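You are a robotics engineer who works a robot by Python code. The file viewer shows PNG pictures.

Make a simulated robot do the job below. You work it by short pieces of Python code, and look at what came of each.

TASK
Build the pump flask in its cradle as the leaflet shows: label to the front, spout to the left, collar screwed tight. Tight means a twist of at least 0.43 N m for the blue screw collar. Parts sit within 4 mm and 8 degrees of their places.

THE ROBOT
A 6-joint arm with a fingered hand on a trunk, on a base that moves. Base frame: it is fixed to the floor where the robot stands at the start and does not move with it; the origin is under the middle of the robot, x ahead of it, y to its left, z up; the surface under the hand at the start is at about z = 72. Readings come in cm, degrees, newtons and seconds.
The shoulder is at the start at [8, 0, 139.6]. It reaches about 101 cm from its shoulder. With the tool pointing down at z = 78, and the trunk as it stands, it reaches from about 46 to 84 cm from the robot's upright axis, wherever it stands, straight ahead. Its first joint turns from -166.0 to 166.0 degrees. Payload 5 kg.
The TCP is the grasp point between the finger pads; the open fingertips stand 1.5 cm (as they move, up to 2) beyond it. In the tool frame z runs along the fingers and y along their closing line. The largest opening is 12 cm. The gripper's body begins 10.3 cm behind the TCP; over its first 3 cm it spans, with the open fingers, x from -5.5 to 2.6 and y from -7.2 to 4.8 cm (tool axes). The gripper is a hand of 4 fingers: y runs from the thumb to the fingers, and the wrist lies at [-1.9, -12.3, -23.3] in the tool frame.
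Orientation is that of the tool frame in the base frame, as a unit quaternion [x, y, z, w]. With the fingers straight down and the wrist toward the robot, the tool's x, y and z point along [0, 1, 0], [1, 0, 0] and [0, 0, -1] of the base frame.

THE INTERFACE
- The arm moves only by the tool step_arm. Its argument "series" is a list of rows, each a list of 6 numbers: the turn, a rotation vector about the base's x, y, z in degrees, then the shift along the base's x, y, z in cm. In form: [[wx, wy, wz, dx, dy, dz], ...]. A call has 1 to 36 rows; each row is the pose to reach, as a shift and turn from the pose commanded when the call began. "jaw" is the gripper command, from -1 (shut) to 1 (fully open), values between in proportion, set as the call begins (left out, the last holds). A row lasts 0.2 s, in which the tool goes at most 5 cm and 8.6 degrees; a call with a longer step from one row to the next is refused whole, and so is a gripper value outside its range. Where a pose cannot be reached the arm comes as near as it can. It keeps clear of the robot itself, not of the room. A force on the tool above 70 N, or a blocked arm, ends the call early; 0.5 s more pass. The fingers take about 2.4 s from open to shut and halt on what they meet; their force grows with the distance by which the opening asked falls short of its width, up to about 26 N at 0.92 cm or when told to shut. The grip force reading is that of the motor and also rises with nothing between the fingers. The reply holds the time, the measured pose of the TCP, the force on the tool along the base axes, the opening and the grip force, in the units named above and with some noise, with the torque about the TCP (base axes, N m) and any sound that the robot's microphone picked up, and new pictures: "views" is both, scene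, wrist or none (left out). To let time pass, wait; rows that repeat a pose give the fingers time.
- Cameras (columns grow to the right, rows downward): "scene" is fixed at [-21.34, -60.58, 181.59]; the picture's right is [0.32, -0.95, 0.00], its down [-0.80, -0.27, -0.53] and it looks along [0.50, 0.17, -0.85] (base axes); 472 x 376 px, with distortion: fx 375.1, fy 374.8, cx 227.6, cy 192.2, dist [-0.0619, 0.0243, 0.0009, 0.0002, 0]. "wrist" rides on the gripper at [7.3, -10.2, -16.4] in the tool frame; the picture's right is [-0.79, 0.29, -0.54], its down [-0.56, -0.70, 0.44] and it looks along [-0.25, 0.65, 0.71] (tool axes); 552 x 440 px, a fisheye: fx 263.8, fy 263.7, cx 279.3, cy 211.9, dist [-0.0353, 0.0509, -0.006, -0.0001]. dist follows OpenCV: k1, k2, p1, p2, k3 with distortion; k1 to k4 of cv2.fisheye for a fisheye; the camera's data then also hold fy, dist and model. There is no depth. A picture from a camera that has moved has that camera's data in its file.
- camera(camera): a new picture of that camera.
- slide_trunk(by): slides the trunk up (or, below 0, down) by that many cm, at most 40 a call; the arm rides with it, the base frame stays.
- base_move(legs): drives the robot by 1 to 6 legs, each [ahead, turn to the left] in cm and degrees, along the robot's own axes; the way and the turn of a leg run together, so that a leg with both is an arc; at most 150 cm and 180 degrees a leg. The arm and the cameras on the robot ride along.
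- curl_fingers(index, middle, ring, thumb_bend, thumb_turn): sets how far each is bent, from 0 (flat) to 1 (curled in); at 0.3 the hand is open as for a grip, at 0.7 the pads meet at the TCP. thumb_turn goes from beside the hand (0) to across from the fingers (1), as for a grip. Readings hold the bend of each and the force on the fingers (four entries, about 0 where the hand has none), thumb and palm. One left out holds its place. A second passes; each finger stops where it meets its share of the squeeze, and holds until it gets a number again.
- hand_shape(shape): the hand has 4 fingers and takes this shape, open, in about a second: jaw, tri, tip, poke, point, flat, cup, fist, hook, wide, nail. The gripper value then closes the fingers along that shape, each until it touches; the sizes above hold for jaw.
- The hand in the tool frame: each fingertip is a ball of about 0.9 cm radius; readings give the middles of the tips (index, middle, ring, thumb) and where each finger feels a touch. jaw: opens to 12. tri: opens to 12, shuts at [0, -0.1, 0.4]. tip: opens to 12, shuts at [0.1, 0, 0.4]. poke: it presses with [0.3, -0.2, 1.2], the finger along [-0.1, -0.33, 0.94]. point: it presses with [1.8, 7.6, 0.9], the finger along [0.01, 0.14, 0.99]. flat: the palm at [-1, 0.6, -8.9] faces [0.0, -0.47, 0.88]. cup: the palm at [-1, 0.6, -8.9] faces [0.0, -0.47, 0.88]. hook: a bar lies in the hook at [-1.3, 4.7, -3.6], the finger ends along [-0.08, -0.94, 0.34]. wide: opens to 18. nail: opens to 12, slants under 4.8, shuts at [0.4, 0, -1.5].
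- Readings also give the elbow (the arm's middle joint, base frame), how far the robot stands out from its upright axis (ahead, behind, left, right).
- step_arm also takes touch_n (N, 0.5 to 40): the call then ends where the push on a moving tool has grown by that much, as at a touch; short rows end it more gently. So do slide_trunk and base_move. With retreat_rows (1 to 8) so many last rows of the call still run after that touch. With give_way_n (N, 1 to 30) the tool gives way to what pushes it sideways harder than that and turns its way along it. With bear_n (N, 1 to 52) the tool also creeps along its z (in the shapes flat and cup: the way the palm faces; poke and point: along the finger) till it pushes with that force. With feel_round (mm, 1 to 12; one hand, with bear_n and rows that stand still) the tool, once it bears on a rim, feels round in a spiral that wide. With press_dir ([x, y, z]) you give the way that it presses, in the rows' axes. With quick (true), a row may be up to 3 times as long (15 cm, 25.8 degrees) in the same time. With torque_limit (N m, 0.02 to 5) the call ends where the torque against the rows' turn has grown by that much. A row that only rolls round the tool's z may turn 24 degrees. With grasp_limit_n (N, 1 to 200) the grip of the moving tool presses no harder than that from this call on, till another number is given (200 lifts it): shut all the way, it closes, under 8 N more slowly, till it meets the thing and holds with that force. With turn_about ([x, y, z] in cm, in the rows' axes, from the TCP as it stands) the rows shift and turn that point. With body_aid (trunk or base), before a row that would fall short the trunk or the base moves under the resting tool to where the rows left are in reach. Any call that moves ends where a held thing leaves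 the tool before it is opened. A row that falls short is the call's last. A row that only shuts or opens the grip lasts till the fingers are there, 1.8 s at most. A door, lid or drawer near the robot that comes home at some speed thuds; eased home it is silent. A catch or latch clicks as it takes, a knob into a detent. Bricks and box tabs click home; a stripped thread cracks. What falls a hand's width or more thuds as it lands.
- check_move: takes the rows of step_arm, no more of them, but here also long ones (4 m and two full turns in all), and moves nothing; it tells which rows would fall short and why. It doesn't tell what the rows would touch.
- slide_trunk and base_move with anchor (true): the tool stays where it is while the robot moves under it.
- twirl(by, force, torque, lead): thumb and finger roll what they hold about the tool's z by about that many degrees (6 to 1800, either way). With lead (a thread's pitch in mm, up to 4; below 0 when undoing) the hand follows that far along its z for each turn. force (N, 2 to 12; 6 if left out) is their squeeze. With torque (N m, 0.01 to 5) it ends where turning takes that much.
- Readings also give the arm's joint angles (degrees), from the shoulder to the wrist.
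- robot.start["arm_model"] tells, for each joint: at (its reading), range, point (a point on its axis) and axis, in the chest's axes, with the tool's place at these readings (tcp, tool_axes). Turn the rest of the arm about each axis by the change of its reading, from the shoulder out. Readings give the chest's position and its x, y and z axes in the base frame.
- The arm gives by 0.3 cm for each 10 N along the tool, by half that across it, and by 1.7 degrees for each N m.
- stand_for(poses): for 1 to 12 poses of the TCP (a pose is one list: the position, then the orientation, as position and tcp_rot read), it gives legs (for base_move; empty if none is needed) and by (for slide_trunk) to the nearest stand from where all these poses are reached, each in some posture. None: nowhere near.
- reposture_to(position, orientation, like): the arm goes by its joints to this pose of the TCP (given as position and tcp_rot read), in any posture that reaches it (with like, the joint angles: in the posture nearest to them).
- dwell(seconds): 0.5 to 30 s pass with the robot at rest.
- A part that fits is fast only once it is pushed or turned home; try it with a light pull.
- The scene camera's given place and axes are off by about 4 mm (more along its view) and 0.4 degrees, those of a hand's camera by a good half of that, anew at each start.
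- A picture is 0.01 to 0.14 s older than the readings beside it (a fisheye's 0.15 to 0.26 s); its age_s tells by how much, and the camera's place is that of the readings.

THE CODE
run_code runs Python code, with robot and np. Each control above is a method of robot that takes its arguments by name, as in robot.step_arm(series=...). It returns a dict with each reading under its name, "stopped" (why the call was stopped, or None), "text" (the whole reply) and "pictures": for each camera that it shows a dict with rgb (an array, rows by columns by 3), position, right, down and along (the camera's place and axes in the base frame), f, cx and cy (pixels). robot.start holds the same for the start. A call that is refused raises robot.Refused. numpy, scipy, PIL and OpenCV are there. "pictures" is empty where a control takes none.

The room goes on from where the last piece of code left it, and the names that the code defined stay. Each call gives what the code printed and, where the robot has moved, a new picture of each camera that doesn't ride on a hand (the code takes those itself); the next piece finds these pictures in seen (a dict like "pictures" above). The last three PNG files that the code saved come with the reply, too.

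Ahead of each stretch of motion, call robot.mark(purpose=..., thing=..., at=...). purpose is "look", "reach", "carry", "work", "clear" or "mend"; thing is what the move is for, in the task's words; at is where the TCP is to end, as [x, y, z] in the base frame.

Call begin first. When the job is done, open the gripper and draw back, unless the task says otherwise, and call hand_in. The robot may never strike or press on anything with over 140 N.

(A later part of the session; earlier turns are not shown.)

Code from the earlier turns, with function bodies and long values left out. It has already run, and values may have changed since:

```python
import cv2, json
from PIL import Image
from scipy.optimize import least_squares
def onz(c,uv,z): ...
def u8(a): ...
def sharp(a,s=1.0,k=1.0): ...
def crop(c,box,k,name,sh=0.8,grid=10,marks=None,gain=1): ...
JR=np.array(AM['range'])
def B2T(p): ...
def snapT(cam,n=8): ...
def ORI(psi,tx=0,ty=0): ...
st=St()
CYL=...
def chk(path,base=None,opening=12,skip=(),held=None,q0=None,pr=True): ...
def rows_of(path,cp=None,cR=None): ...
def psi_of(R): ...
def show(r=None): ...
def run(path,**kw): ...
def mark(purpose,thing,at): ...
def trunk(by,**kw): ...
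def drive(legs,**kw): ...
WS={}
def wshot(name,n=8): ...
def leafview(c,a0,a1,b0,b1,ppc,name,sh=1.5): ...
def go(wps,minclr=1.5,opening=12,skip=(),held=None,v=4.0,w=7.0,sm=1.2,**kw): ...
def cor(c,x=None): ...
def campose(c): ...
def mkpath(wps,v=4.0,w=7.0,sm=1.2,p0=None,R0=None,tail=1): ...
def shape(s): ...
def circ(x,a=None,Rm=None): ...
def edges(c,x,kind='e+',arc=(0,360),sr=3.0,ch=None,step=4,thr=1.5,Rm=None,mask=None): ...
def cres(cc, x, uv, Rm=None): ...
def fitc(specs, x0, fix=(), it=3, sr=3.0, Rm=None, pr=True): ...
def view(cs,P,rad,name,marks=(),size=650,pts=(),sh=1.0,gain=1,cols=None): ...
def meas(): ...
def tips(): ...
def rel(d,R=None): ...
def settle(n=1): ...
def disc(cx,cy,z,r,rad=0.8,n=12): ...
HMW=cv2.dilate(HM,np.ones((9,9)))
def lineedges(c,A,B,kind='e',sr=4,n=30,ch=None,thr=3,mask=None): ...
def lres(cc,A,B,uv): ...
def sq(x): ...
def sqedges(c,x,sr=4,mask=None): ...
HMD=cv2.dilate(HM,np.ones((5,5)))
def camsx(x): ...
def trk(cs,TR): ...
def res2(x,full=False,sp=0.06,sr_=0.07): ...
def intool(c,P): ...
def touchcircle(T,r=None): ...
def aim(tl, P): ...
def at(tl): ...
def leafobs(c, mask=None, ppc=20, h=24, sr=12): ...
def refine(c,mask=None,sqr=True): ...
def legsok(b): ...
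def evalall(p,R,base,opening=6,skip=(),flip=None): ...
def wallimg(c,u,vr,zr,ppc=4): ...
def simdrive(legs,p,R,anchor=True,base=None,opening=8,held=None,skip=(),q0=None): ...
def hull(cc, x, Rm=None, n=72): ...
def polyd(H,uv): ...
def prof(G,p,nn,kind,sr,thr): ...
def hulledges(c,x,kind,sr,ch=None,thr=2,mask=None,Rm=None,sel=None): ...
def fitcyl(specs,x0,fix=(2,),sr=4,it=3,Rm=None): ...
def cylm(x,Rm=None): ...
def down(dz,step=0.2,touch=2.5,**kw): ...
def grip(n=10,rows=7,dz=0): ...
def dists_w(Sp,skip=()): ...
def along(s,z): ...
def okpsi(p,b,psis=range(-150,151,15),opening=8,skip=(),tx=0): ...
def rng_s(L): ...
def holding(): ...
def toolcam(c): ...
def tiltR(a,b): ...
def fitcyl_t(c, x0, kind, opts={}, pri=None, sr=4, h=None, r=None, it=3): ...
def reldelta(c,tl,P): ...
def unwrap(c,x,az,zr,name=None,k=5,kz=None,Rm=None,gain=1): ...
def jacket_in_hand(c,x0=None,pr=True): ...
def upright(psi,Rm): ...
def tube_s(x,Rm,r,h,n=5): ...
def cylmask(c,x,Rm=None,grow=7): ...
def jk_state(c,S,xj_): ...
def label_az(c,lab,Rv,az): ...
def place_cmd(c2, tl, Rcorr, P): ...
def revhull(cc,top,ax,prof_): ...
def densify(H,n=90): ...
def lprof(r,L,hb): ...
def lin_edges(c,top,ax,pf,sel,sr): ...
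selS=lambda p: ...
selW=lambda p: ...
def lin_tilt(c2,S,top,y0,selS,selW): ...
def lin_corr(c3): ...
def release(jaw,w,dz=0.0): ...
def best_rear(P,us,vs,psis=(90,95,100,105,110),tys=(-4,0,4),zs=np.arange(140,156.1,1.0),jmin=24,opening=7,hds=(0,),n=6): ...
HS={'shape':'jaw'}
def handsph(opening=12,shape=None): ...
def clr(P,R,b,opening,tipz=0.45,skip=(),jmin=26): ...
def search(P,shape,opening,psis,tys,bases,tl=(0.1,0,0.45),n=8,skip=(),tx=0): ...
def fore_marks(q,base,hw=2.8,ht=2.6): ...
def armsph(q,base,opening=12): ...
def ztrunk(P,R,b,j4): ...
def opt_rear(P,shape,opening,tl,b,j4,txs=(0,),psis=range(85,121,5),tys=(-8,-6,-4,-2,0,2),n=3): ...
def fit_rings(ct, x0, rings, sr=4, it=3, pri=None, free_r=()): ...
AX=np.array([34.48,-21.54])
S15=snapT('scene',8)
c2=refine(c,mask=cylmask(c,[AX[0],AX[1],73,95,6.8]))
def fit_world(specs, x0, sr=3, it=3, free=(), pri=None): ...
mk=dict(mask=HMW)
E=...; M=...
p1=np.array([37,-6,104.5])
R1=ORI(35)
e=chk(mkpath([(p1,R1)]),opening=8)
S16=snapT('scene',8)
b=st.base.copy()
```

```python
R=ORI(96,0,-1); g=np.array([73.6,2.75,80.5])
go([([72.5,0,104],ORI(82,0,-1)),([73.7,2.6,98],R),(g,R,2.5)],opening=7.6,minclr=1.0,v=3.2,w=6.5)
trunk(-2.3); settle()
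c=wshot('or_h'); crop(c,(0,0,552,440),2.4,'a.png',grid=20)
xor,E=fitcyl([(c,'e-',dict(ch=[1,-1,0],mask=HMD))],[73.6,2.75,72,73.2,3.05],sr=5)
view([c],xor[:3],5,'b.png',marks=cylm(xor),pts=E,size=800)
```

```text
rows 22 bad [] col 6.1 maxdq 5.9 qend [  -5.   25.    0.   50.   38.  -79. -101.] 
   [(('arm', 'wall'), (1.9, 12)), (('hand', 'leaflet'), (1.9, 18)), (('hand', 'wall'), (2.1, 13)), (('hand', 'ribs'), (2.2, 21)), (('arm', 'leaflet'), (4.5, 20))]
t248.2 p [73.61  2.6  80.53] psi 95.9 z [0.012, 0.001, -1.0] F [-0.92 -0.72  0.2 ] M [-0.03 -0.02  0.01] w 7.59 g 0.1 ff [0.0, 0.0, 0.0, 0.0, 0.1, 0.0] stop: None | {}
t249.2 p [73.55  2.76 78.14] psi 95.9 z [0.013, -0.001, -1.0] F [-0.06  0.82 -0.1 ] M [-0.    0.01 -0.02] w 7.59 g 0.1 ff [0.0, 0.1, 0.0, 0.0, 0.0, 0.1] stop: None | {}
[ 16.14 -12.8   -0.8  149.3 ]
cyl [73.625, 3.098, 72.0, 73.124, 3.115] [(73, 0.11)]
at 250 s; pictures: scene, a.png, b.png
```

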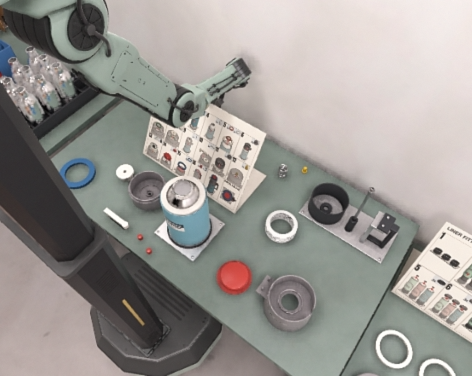

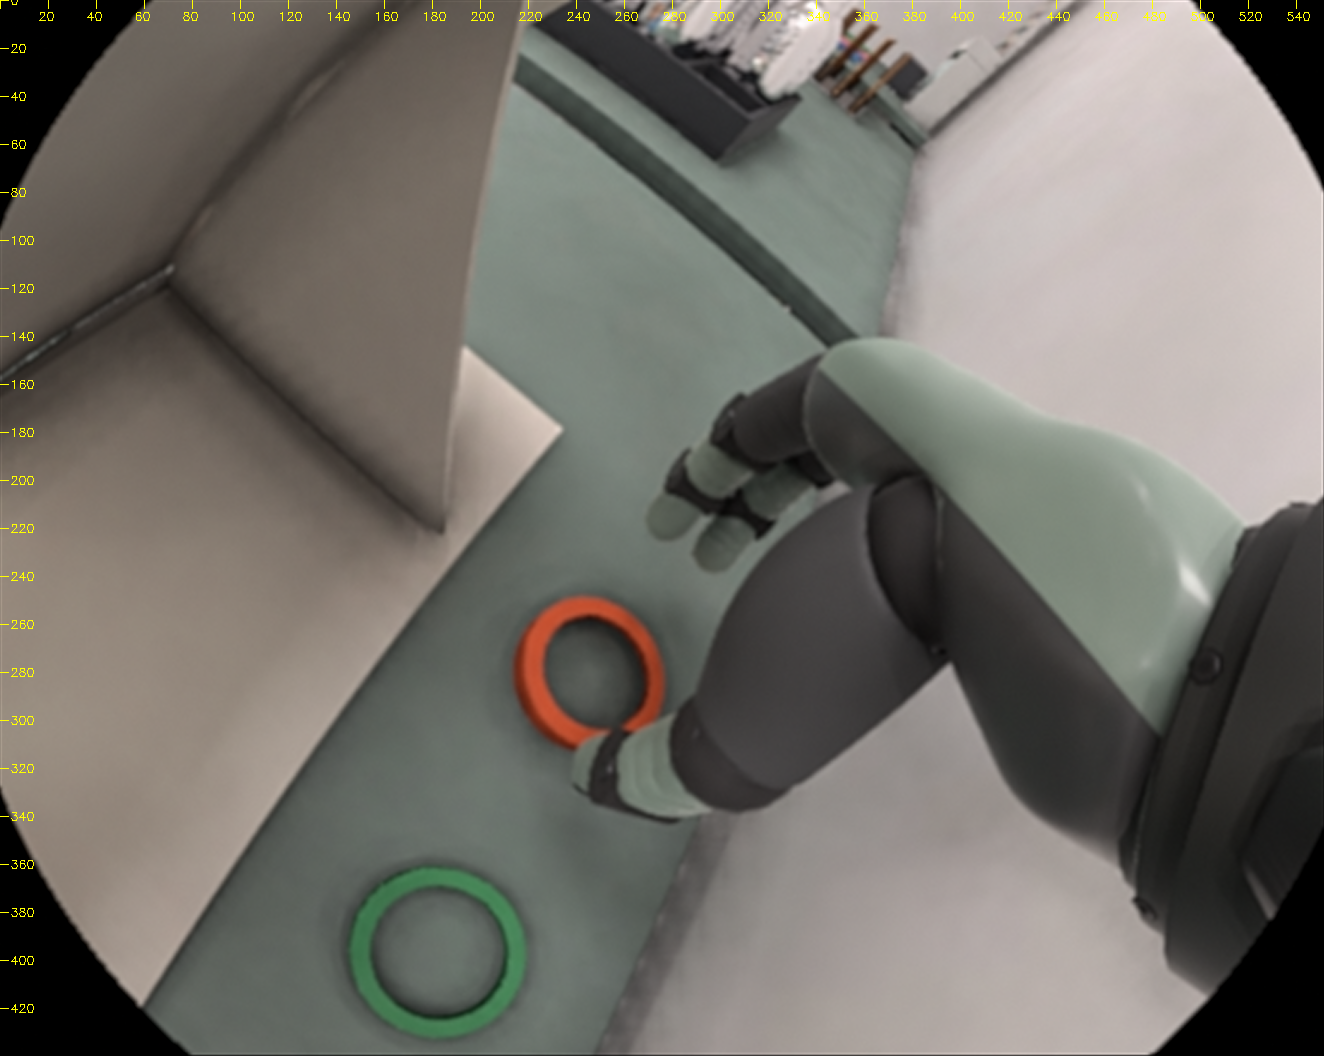

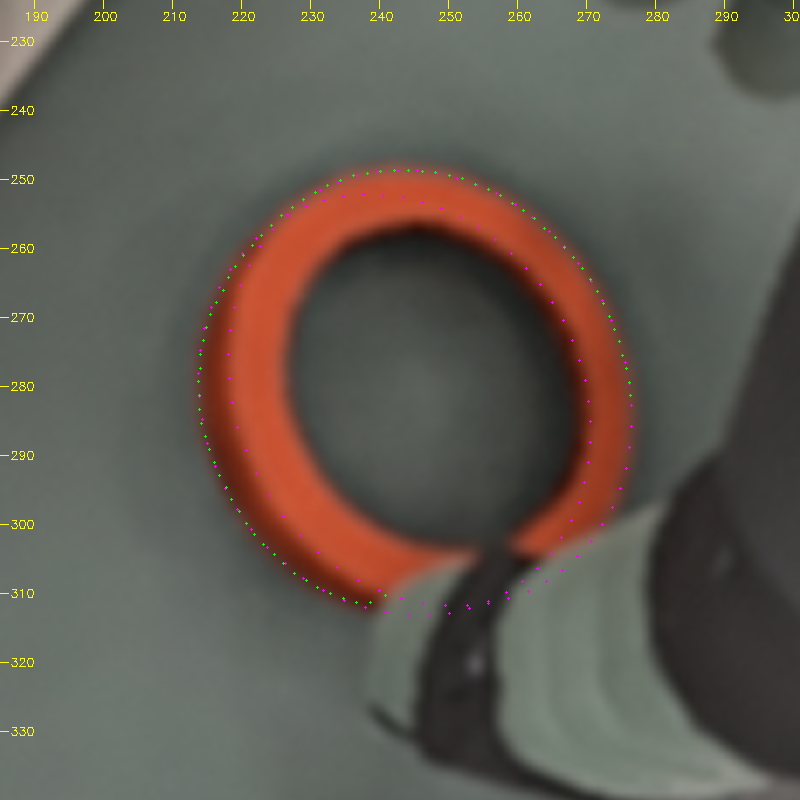

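```python
c=WS['or_h']; xg1,_=fitcyl([(c,'e-',dict(ch=[-1,1,0]))],[73.9,-9.2,72,72.4,3.05],sr=5); xg2,_=fitc([(c,'e+',(0,360),dict(ch=[-1,1,0]))],[xg1[0],xg1[1],72.2,2.45],fix=(2,),sr=3)
d=reldelta(c,[0,-0.1,0],[xor[0],xor[1],73.95]); print(d)
path=mkpath([rel([d[0],d[1],d[2]+2]),rel(d)],v=1.4,sm=0.8); chk(path+[rel(d-[0,0,0.5])],opening=7.6); print(robot.check_move(series=rows_of(path+[rel(d-[0,0,0.6])]))['text'])
run(path); tips()
down(0.8,step=0.15,touch=2.5); tips(); print(st.q,st.base)
grip(7); wshot('or_c')
```

```text
cyl [73.981, -9.29, 72.0, 72.141, 3.108] [(100, 0.01)]
circle [73.933, -9.283, 72.2, 2.406] [(90, 0.13)]
[ 0.12  0.24 -4.28]
rows 8 bad [] col 7.8 maxdq 5.3 qend [  -5.   32.    0.   28.   41.  -67. -111.] 
   [(('hand', 'table'), (-0.1, 7)), (('arm', 'leaflet'), (1.2, 6)), (('hand', 'ribs'), (1.4, 7)), (('arm', 'wall'), (1.5, 7)), (('hand', 'wall'), (2.0, 2))]
every row is in reach
fingertips at the last pose, as now bent (base frame): [[70.9, -15.1, 72.8], [73.1, -15.6, 73.0], [74.0, -21.5, 80.0], [70.0, -24.6, 73.0]]
t251.3 p [73.56  2.89 73.82] psi 95.9 z [0.013, -0.001, -1.0] F [ 0.29  0.09 -0.3 ] M [-0.02  0.03  0.03] w 7.59 g 0.1 ff [0.1, 0.0, 0.1, 0.1, 0.0, 0.0] stop: None | {}
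tips tool [[1.12, 4.7, 0.51], [-1.12, 4.75, 0.41], [-3.31, -0.83, -6.57], [0.03, -4.85, 0.35]]
tips world [[71.98, 7.54, 73.38], [74.21, 7.82, 73.5], [76.87, 2.51, 80.52], [74.04, -1.85, 73.58]]
t252.9 p [73.62  3.05 73.63] psi 95.9 z [0.012, 0.001, -1.0] F [-0.51 -0.06  0.1 ] M [ 0.03  0.01 -0.03] w 7.57 g 0.1 ff [0.4, 0.1, 0.1, 0.1, 0.1, 0.1] stop: stopped in row 6: the force on the tool changed by as much as was asked; the commanded pose now lies on the row's line, as far along as the tool got | {}
tips tool [[1.12, 4.7, 0.51], [-1.12, 4.75, 0.41], [-3.31, -0.83, -6.57], [0.03, -4.85, 0.35]]
tips world [[72.1, 7.59, 72.97], [74.32, 7.87, 73.1], [76.99, 2.55, 80.11], [74.16, -1.8, 73.16]]
[  -5.1   31.9    0.    29.    40.5  -67.6 -110. ] [ 16.14 -12.96  -0.8  149.34]
t255.4 p [73.61  3.04 73.64] psi 95.9 z [0.013, -0.001, -1.0] F [ 0.41 -0.6   1.7 ] M [ 0.01  0.01 -0.05] w 5.56 g 7.2 ff [3.9, 3.4, 0.0, 0.0, 7.3, 0.0] stop: None | {}
tips tool [[1.11, 3.49, 0.42], [-1.16, 3.57, 0.43], [-3.32, -0.7, -7.58], [-0.06, -3.9, 0.45]]
tips world [[72.23, 6.37, 73.07], [74.48, 6.69, 73.09], [76.97, 2.68, 81.13], [74.15, -0.86, 73.08]]
touch [[1.08, 2.99, 0.7], [-1.03, 2.85, 0.36], None, [-0.07, -3.33, 0.52]] meanF [-0.06, 0.15, 1.58]
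at 255 s; pictures: scene
```

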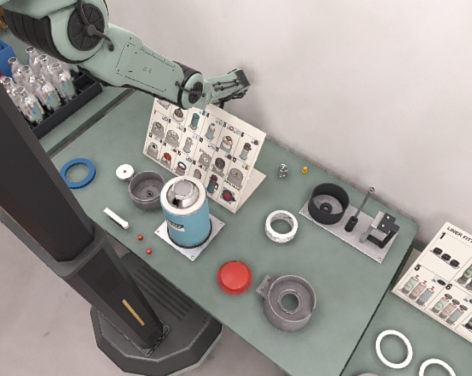

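```python
import inspect
show(); print(st.base, st.q)
```

```text
t255.4 p [73.61  3.04 73.64] psi 95.9 z [0.013, -0.001, -1.0] F [ 0.41 -0.6   1.7 ] M [ 0.01  0.01 -0.05] w 5.56 g 7.2 ff [3.9, 3.4, 0.0, 0.0, 7.3, 0.0] stop: None | {}
[ 16.13 -12.96  -0.8  149.34] [  -5.1   31.8    0.    29.3   40.4  -67.7 -109.8]
at 255 s; pictures: none, as the robot has not moved
```

```python
mark('carry','orange seal',[34.6,-21.6,101])
path=mkpath([(st.cp+[0,0,2.2],st.cR,0.6)],sm=0.8,tail=3)
chk(path,opening=5.6)
run(path); holding()
c=wshot('or_l')
view([WS['or_c'],c],at([0,0,0.8])-[0,0,1],7,'a.png')
```

```text
rows 10 bad [] col 7.9 maxdq 2.7 qend [  -5.   28.    0.   41.   39.  -74. -105.] 
   [(('hand', 'table'), (0.3, 0)), (('arm', 'leaflet'), (1.2, 0)), (('hand', 'ribs'), (1.4, 0)), (('arm', 'wall'), (1.6, 0)), (('hand', 'wall'), (2.1, 9))]
t257.5 p [73.75  3.07 75.67] psi 95.9 z [0.013, -0.001, -1.0] F [ 0.51  0.06 -0.2 ] M [0.01 0.01 0.04] w 5.55 g 7.8 ff [3.2, 3.5, 0.1, 0.0, 6.5, 0.0] stop: None | {}
touch [[0.81, 2.94, 0.53], [-1.04, 2.94, 0.46], None, [-0.14, -3.11, 0.45]] w 5.55 ff [3.2, 3.5, 0.1, 0.0, 6.5, 0.0]
at 258 s; pictures: scene, a.png
```

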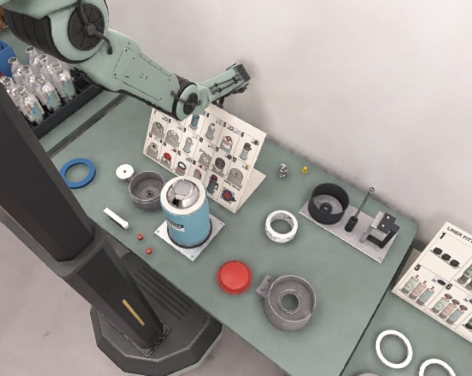

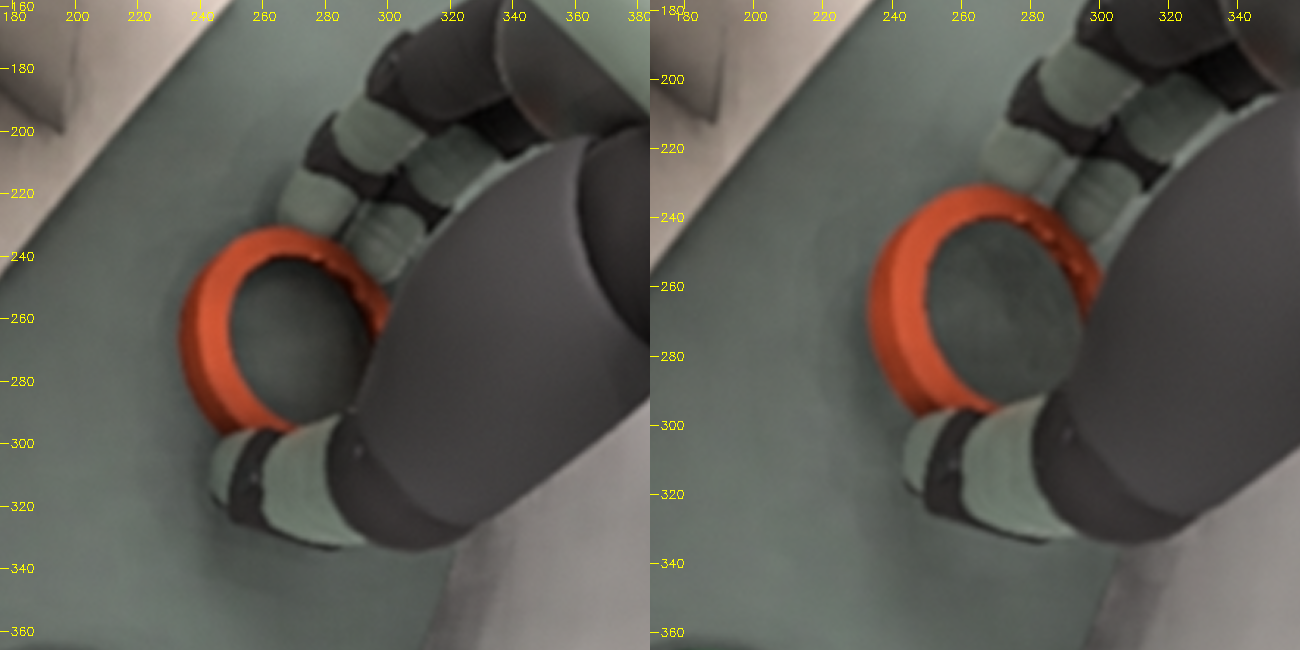

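```python
OR=[1,-0.6,-0.4]
for nm in ['or_c','or_l']:
    c=WS[nm]; ct=toolcam(c)
    # print tool-frame points of some pixels for z=0.45
    cc=cor(ct)
    print(nm, [onz(cc,np.array(uv,float),0.45).round(2).tolist() for uv in [(250,262),(275,240),(262,290),(240,262),(275,232)]])
c=WS['or_l']; ct=toolcam(c)
view([toolcam(WS['or_c']),ct],np.array([0,0,0.8]),5,'a.png',marks=[circ([0,0,0.45,3.11]),circ([0,0,1.6,3.11]),circ([0,0,0.45,2.3])])
```

```text
or_c [[1.97, -0.77, 0.45], [0.72, 2.29, 0.45], [0.23, -2.31, 0.45], [2.69, -1.23, 0.45], [0.99, 3.0, 0.45]]
or_l [[1.97, -0.77, 0.45], [0.72, 2.29, 0.45], [0.23, -2.31, 0.45], [2.69, -1.23, 0.45], [0.99, 3.0, 0.45]]
at 258 s; pictures: a.png
```

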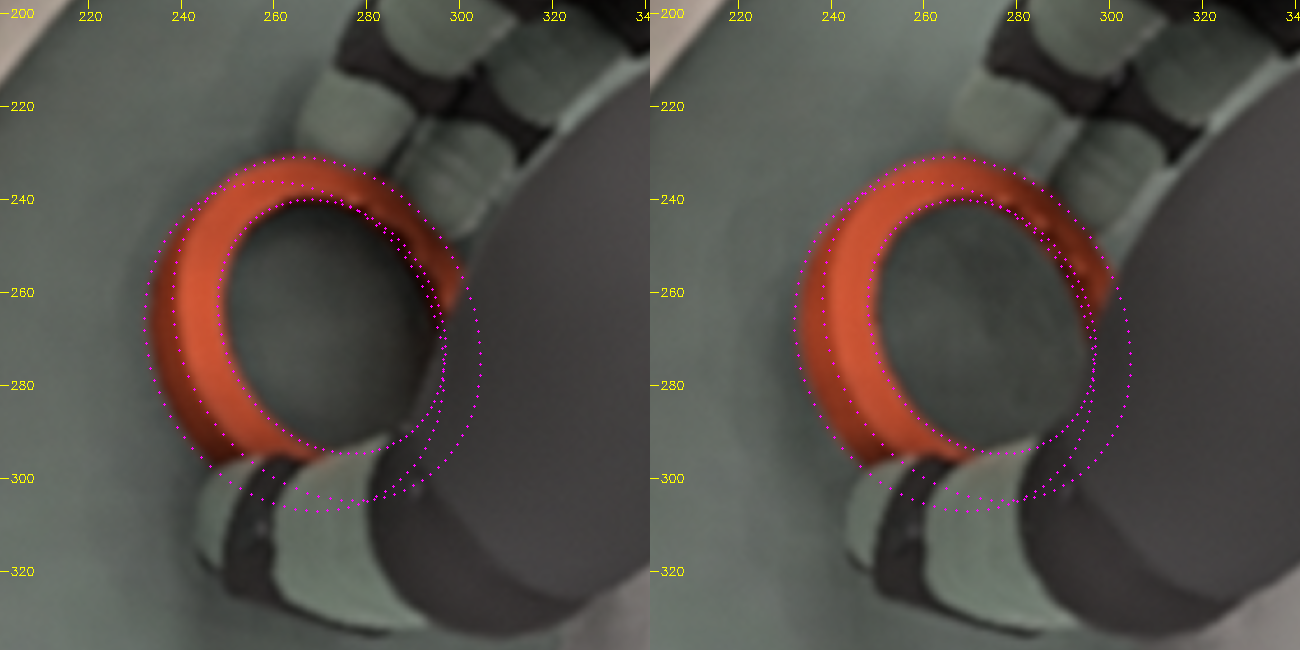

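```python
for n in ['ln_p2','wr_p','wr_p3','wr_done','or_h']:
    c=WS[n]; print(n,c['p'],round(psi_of(c['R'])),c['base'],c['q'])
HELD=disc(0,0,1.0,3.11,0.6)
for trk in (0,2):
  for psiE in (35,50,65,80):
    b=st.base+[0,0,0,trk]
    p0=st.cp+[0,0,trk]
    path=mkpath([(np.array([73.2,3.05,90]),ORI(96,0,-1),3),(np.array([72,2,101]),ORI(90),3),(np.array([66,-8,104]),ORI(psiE),3)],p0=p0,w=6)
    print(trk,psiE); e=chk(path,base=b,opening=5.6,held=HELD)
```

```text
ln_p2 [ 34.44 -21.72  97.9 ] 8 [-13.59 -41.18   0.   155.84] [-30.8  -7.7   0.  114.3 -16.1 -71.4  22.8]
wr_p [ 34.55 -21.11 100.16] -8 [-13.63 -12.51  -0.6  151.48] [ 16.9 -10.5   0.  128.    5.7 -79.2  -8.6]
wr_p3 [ 34.89 -20.87  93.77] -8 [-13.64 -12.53  -0.6  151.48] [ 16.6 -12.8   0.  118.9   6.2 -67.7  -9.5]
wr_done [ 34.83 -20.86 102.23] -8 [-13.63 -12.51  -0.6  151.48] [ 16.4  -9.    0.  130.4   5.7 -83.   -7.6]
or_h [73.57  2.77 78.12] 96 [ 16.15 -12.79  -0.8  149.3 ] [  -4.8   24.7    0.    50.7   37.6  -79.  -100.7]
0 35
rows 23 bad [] col 6.1 maxdq 7.2 qend [  5.   1.   0. 129.  24. -99. -31.] 
   [(('arm', 'leaflet'), (1.6, 0)), (('hand', 'ribs'), (1.7, 0)), (('arm', 'wall'), (1.8, 0)), (('hand', 'leaflet'), (1.8, 3)), (('hand', 'wall'), (2.1, 0))]
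0 50
rows 20 bad [] col 6.4 maxdq 7.3 qend [   8.    4.    0.  124.   32. -105.  -44.] 
   [(('arm', 'leaflet'), (1.6, 0)), (('hand', 'ribs'), (1.7, 0)), (('arm', 'wall'), (1.8, 0)), (('hand', 'leaflet'), (1.8, 3)), (('hand', 'wall'), (2.1, 0))]
0 65
rows 18 bad [] col 6.7 maxdq 7.1 qend [   9.    8.    0.  119.   39. -111.  -55.] 
   [(('arm', 'leaflet'), (1.6, 0)), (('hand', 'ribs'), (1.7, 0)), (('arm', 'wall'), (1.8, 0)), (('hand', 'leaflet'), (1.8, 3)), (('hand', 'wall'), (2.1, 0))]
0 80
rows 18 bad [13, 14, 15, 16, 17] col 6.9 maxdq 7.1 qend [   9.   12.    0.  114.   43. -118.  -66.] 
   [(('arm', 'leaflet'), (1.6, 0)), (('hand', 'ribs'), (1.7, 0)), (('arm', 'wall'), (1.8, 0)), (('hand', 'leaflet'), (1.8, 3)), (('hand', 'wall'), (2.1, 0))]
2 35
rows 22 bad [] col 6.0 maxdq 7.3 qend [  5.  -1.   0. 127.  23. -96. -33.] 
   [(('arm', 'wall'), (1.8, 0)), (('hand', 'leaflet'), (1.8, 2)), (('hand', 'ribs'), (2.0, 0)), (('hand', 'wall'), (2.1, 0)), (('held', 'leaflet'), (3.3, 16))]
2 50
rows 20 bad [] col 6.3 maxdq 7.1 qend [   8.    3.    0.  122.   32. -102.  -46.] 
   [(('arm', 'wall'), (1.8, 0)), (('hand', 'leaflet'), (1.9, 2)), (('hand', 'ribs'), (2.0, 0)), (('hand', 'wall'), (2.1, 0)), (('held', 'leaflet'), (3.3, 15))]
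2 65
rows 17 bad [] col 6.6 maxdq 7.3 qend [   9.    7.    0.  117.   38. -109.  -58.] 
   [(('arm', 'wall'), (1.8, 0)), (('hand', 'leaflet'), (1.8, 2)), (('hand', 'ribs'), (2.0, 0)), (('hand', 'wall'), (2.1, 0)), (('held', 'leaflet'), (3.3, 13))]
2 80
rows 17 bad [14, 15, 16] col 6.8 maxdq 7.2 qend [   9.   11.    0.  112.   42. -116.  -69.] 
   [(('arm', 'wall'), (1.8, 0)), (('hand', 'leaflet'), (1.8, 2)), (('hand', 'ribs'), (2.0, 0)), (('hand', 'wall'), (2.1, 0)), (('held', 'leaflet'), (3.3, 13))]
at 258 s; pictures: none, as the robot has not moved
```

```python
for psiE in (0,15,30):
    path=mkpath([(np.array([73.75,3.05,84]),ORI(96,0,-1),2.5),(np.array([73.2,3.05,93]),ORI(94,0,-1),3),(np.array([72,1,102.5]),ORI(80),3),(np.array([64.2,-22.0,104]),ORI(psiE),3.5)],w=7)
    print(psiE); e=chk(path,opening=5.6,held=HELD)
    simdrive([[-29.5,0]],path[-1][0],path[-1][1],anchor=False,opening=5.6,held=HELD,q0=e['q'])
print(JR)
```

```text
0
rows 26 bad [] col 5.8 maxdq 6.4 qend [ 21.  -4.   0. 134.  13. -95. -16.] 
   [(('arm', 'leaflet'), (1.6, 0)), (('hand', 'ribs'), (1.7, 0)), (('arm', 'wall'), (1.8, 0)), (('hand', 'wall'), (2.0, 1)), (('hand', 'leaflet'), (2.0, 3))]
end [-13.3 -12.5  -0.8 149.3] tcp [ 34.7 -21.6 104. ] psi 0 bad 0 col 5.8 legs 11.7 mj 0 q [ 21.  -4.   0. 134.  13. -95. -16.] [(('held', 'leaflet'), 3.4), (('hand', 'leaflet'), 3.7), (('hand', 'ribs'), 5.5), (('held', 'fneck'), 5.6)]
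15
rows 24 bad [] col 6.0 maxdq 6.4 qend [ 25.  -1.   0. 131.  24. -99. -31.] 
   [(('arm', 'leaflet'), (1.6, 0)), (('hand', 'ribs'), (1.7, 0)), (('arm', 'wall'), (1.8, 0)), (('hand', 'wall'), (2.0, 1)), (('hand', 'leaflet'), (2.0, 3))]
end [-13.3 -12.5  -0.8 149.3] tcp [ 34.7 -21.6 104. ] psi 15 bad 0 col 6.0 legs 11.7 mj 0 q [ 25.  -1.   0. 131.  24. -99. -31.] [(('held', 'leaflet'), 3.4), (('hand', 'leaflet'), 3.6), (('hand', 'ribs'), 5.3), (('held', 'fneck'), 5.6)]
30
rows 22 bad [] col 6.2 maxdq 6.3 qend [  28.    3.    0.  126.   32. -105.  -44.] 
   [(('arm', 'leaflet'), (1.6, 0)), (('hand', 'ribs'), (1.7, 0)), (('arm', 'wall'), (1.8, 0)), (('hand', 'wall'), (2.0, 1)), (('hand', 'leaflet'), (2.0, 3))]
end [-13.3 -12.5  -0.8 149.3] tcp [ 34.7 -21.6 104. ] psi 30 bad 0 col 6.2 legs 11.7 mj 0 q [  28.    3.    0.  126.   32. -105.  -44.] [(('held', 'leaflet'), 3.4), (('hand', 'leaflet'), 3.6), (('hand', 'ribs'), 5.6), (('held', 'fneck'), 5.6)]
[[-164.  164.]
 [ -66.  124.]
 [   0.    0.]
 [   2.  147.]
 [-164.  164.]
 [-115.  115.]
 [-172.  172.]]
at 258 s; pictures: none, as the robot has not moved
```

```python
path=mkpath([(np.array([73.75,3.05,84]),ORI(96,0,-1),2.5),(np.array([73.2,3.05,93]),ORI(94,0,-1),3),(np.array([72,1,102.5]),ORI(80),3),(np.array([64.2,-22.0,104]),ORI(15),3.5)],w=7,tail=3)
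print(robot.check_move(series=rows_of(path))['text'][:200])
run(path); holding()
c=wshot('or_up')
Image.fromarray(u8(cv2.resize(sharp(c['rgb'],1,0.8),None,fx=2.2,fy=2.2,interpolation=cv2.INTER_CUBIC))).save('a.png')
```

```text
every row is in reach
fingertips at the last pose, as now bent (base frame): [[57.9, -39.9, 103.5], [57.9, -42.2, 103.5], [53.7, -44.1, 111.7], [50.4, -40.7, 103.5]]
t262.8 p [ 64.31 -22.1  103.84] psi 15.2 z [-0.0, -0.004, -1.0] F [0.19 0.38 0.1 ] M [ 0.01 -0.04  0.01] w 5.54 g 6.4 ff [3.2, 3.4, 0.0, 0.0, 6.3, 0.0] stop: None | {}
touch [[0.93, 2.79, 0.45], [-1.09, 2.88, 0.47], None, [-0.13, -3.12, 0.4]] w 5.54 ff [3.2, 3.4, 0.0, 0.0, 6.3, 0.0]
at 263 s; pictures: scene, a.png
```

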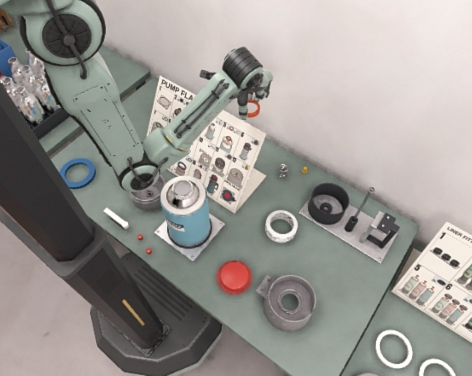

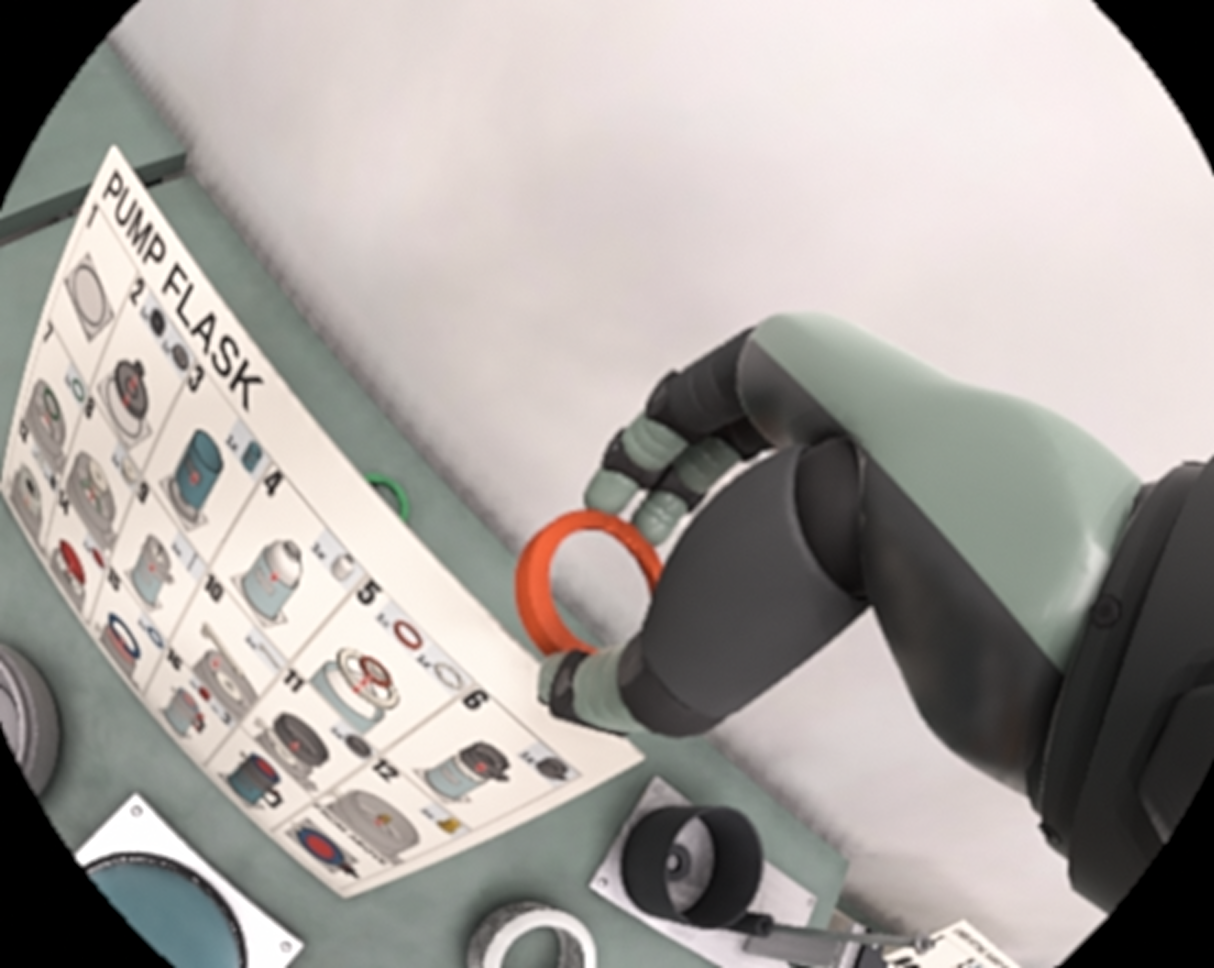

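```python
print(B2T(st.r['elbow']))
drive([[-29.5,0]]); holding()
run(mkpath([(np.array([34.66,-21.64,100.2]),ORI(15),1.5)],sm=0.8,tail=3)); holding()
c=wshot('or_p')
Image.fromarray(u8(cv2.resize(sharp(c['rgb'],1,0.8),None,fx=2.2,fy=2.2,interpolation=cv2.INTER_CUBIC))).save('a.png')
```

```text
[ 27.22 -14.62 108.36]
t264.8 p [ 35.39 -21.18 103.98] psi 16.1 z [0.004, -0.005, -1.0] F [-0.57  0.45  0.4 ] M [ 0.02 -0.06  0.  ] w 5.54 g 6.5 ff [3.1, 3.4, 0.0, 0.0, 6.2, 0.0] stop: None | {}
base [-13.06 -12.6    0.2  149.16]
touch [[0.9, 2.89, 0.51], [-0.98, 2.89, 0.51], None, [-0.09, -3.09, 0.35]] w 5.54 ff [3.1, 3.4, 0.0, 0.0, 6.2, 0.0]
t266.4 p [ 34.82 -21.46 100.23] psi 15.1 z [-0.002, -0.004, -1.0] F [-0.61 -0.72 -0.1 ] M [-0.03  0.01 -0.01] w 5.54 g 6.7 ff [3.1, 3.3, 0.1, 0.0, 6.2, 0.0] stop: None | {}
touch [[0.89, 2.81, 0.5], [-1.0, 2.87, 0.52], None, [-0.09, -3.11, 0.42]] w 5.54 ff [3.1, 3.3, 0.1, 0.0, 6.2, 0.0]
at 266 s; pictures: scene, a.png
```

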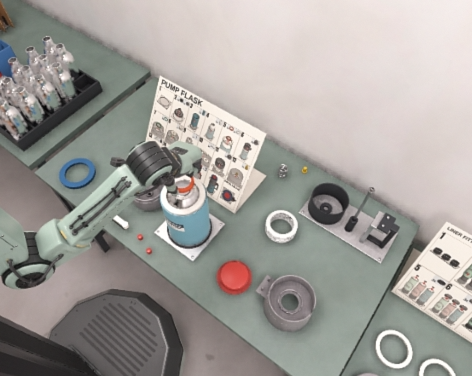

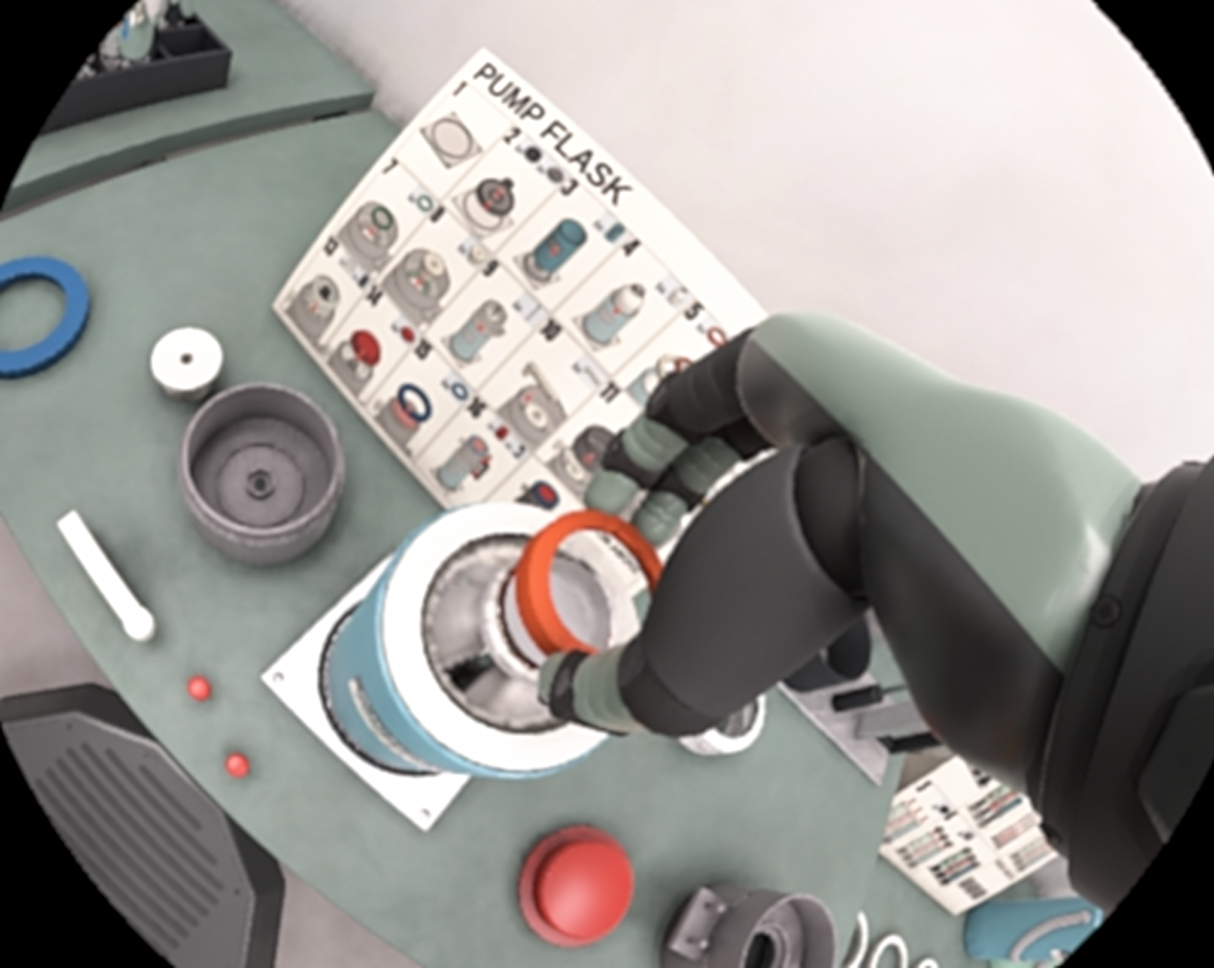

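```python
c=WS['or_p']
c2=refine(c,mask=cylmask(c,[34.48,-21.54,72,93,6.7]))
p,R=campose(c2); print('tcp refined',p.round(2),R[:,2].round(3))
ct=toolcam(c)
x,Rm,C,E=fit_rings(ct,[0,0,0.45,0,0],[(0,3.11,'e-',(60,140),dict(ch=OR)),(1.17,3.11,'e-',(-50,30),dict(ch=OR)),(0,2.3,'e+',(-70,80),dict(ch=OR))],free_r=(2,),pri=lambda x:[(x[2]-0.45)/0.1])
print('seal top centre world',(p+R@x[:3]).round(2),'normal',(R@Rm[:,2]).round(3))
view([c2],np.array([34.66,-21.64,97.5]),6,'a.png',marks=[circ([34.66,-21.64,96.63,2.73]),circ([34.66,-21.64,96.63,2.3])]+[cc@R.T+p for cc in C],size=1000)
```

```text
refine n 67 [0, 9, 30, 21] shift [ 0.11 -0.02 -0.01] rot [ 0.06 -0.14 -0.01] rms 0.63
tcp refined [ 34.92 -21.51 100.11] [-0.   -0.01 -1.  ]
fit [-0.15  0.03  0.46  0.36  2.6   2.38] [26, 27, 50] [0.15, 0.13, 0.13]
seal top centre world [ 34.99 -21.66  99.65] normal [-0.02  0.04 -1.  ]
at 266 s; pictures: a.png
```

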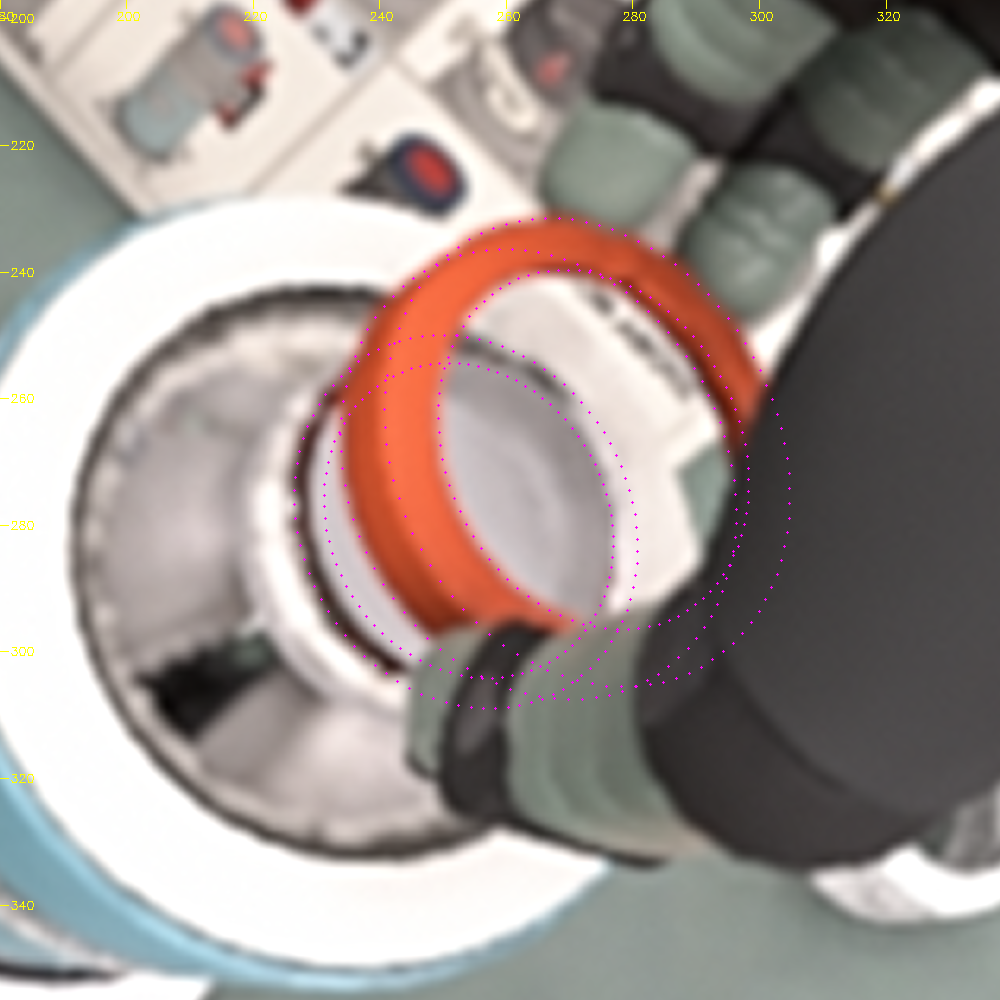

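```python
for nm in ['or_c','or_l','or_up','or_p']:
    c_=WS[nm]; ct=toolcam(c_)
    x,Rm,C,E=fit_rings(ct,[0,0,0.45,0,0],[(0,3.11,'e-',(60,140),dict(ch=OR)),(1.17,3.11,'e-',(-50,30),dict(ch=OR)),(0,2.38,'e+',(-70,80),dict(ch=OR))],pri=lambda x:[(x[2]-0.45)/0.1])
    p_,R_=campose(c_); print(nm,'normal world',(R_@Rm[:,2]).round(3).tolist(),'bottom centre tool',(x[:3]+Rm[:,2]*1.17).round(2))
xm,Em=fitc([(c2,'l-',(95,200)),(c2,'l-',(-20,20))],[34.66,-21.64,96.63,2.6],fix=(2,),sr=2.5)
view([c2],np.array([34.66,-21.64,97.5]),5,'a.png',marks=[circ(xm)],pts=Em,size=900)
```

```text
fit [-0.1  -0.02  0.4   0.93  2.75] [26, 27, 50] [0.52, 0.11, 0.12]
or_c normal world [-0.035, -0.024, -0.999] bottom centre tool [-0.05 -0.04  1.57]
fit [-0.09 -0.06  0.36  0.33  4.18] [26, 27, 50] [0.33, 0.24, 0.29]
or_l normal world [-0.06, -0.014, -0.998] bottom centre tool [-0.01 -0.07  1.53]
fit [-0.13  0.    0.41  1.26  1.76] [26, 27, 50] [0.13, 0.12, 0.13]
or_up normal world [-0.031, 0.019, -0.999] bottom centre tool [-0.09 -0.03  1.58]
fit [-0.16  0.03  0.48  0.32  2.5 ] [26, 27, 50] [0.15, 0.14, 0.13]
or_p normal world [-0.019, 0.036, -0.999] bottom centre tool [-0.1   0.03  1.65]
circle [34.648, -21.579, 96.63, 2.58] [(27, 0.16), (5, 0.03)]
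at 266 s; pictures: a.png
```

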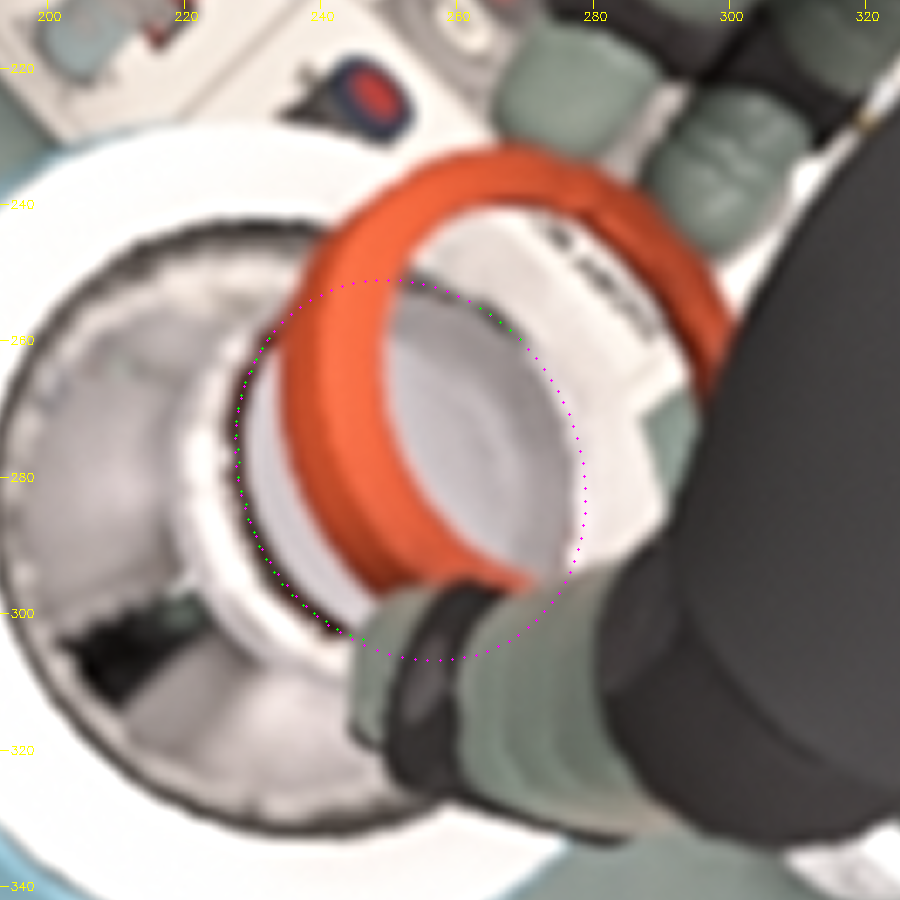

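```python
d=reldelta(c2,[-0.08,0,1.62],[34.65,-21.60,97.0]); print(d)
P1=st.cp+d
path=mkpath([(P1+[0,0,0.3],st.cR,1.0),(P1,st.cR,0.4)],sm=0.6,tail=3)
run(path)
c=wshot('or_p2'); c2=refine(c,mask=cylmask(c,[34.48,-21.54,72,93,6.7]))
print(reldelta(c2,[-0.08,0,1.62],[34.65,-21.60,97.0]))
p,R=campose(c2)
view([c2],np.array([34.66,-21.64,96.5]),5,'a.png',marks=[circ([34.65,-21.6,96.63,2.73]),circ([34.65,-21.6,95.0,2.73])],size=900)
```

```text
[-0.29  0.   -1.5 ]
t267.9 p [ 34.54 -21.51  98.61] psi 15.1 z [-0.005, -0.004, -1.0] F [ 0.44  0.25 -0.3 ] M [ 0.02  0.02 -0.03] w 5.45 g 7.1 ff [2.6, 4.2, 0.0, 0.1, 7.1, 0.0] stop: None | {}
refine n 79 [0, 9, 30, 21] shift [ 0.04  0.06 -0.03] rot [ 0.08 -0.09  0.06] rms 0.48
[0.07 0.05 0.07]
at 268 s; pictures: scene, a.png
```

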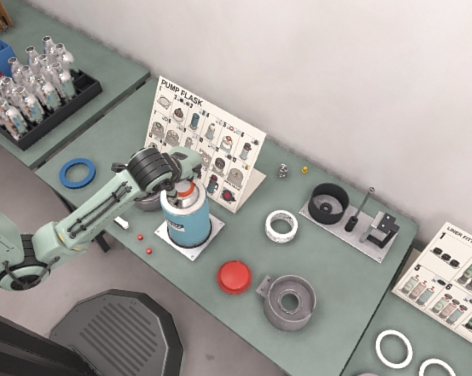

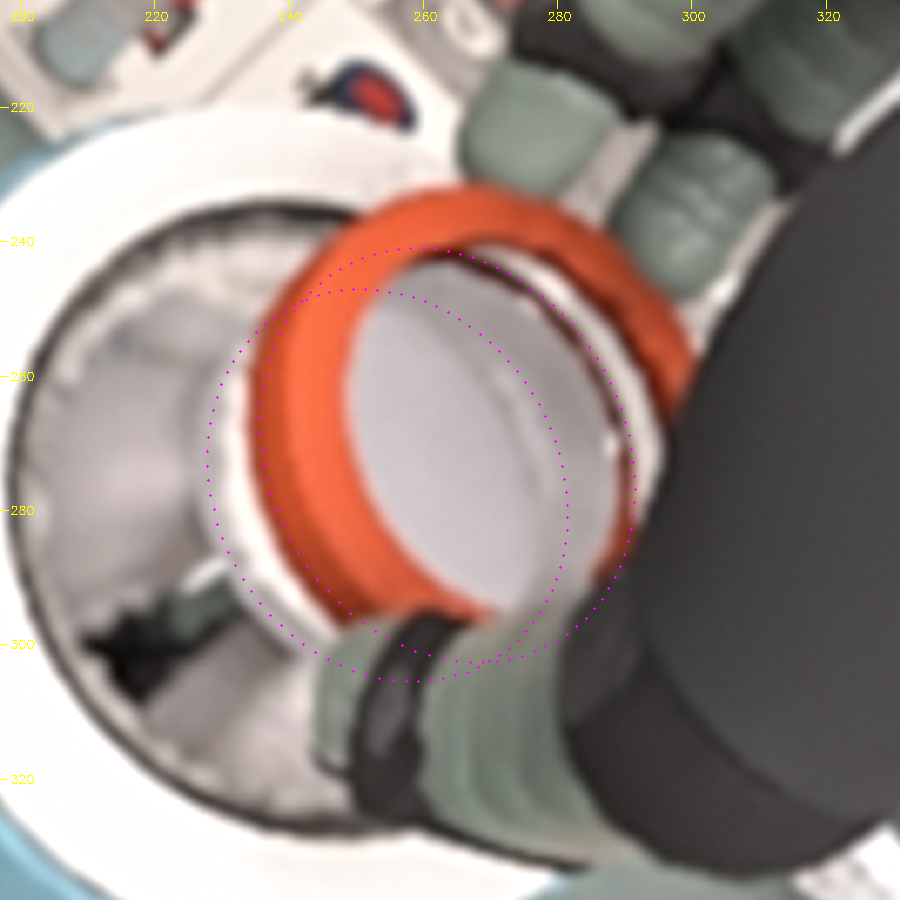

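```python
holding(); print(st.r['fingertips'])
ct=toolcam(WS['or_p2'])
x,Rm,C,E=fit_rings(ct,[0,0,0.45,0,0],[(0,3.11,'e-',(60,140),dict(ch=OR)),(1.17,3.11,'e-',(-50,30),dict(ch=OR)),(0,2.38,'e+',(-70,80),dict(ch=OR))],pri=lambda x:[(x[2]-0.45)/0.1])
print((x[:3]+Rm[:,2]*1.17).round(2))
view([toolcam(WS['or_p']),ct],np.array([0,0,0.8]),5,'a.png',marks=[circ([-0.08,0,0.45,3.11]),circ([-0.08,0,1.62,3.11]),circ([-0.08,0,0.45,2.38])])
```

```text
touch [[0.99, 2.8, 0.49], [-1.1, 2.94, 0.5], None, [-0.15, -3.18, 0.37]] w 5.45 ff [2.6, 4.2, 0.0, 0.1, 7.1, 0.0]
[[1.17, 3.53, 0.39], [-1.17, 3.6, 0.5], [-3.25, -0.56, -7.73], [-0.06, -3.9, 0.45]]
fit [-0.15  0.04  0.51  0.48  0.63] [26, 27, 50] [0.15, 0.26, 0.12]
[-0.14  0.03  1.68]
at 268 s; pictures: a.png
```

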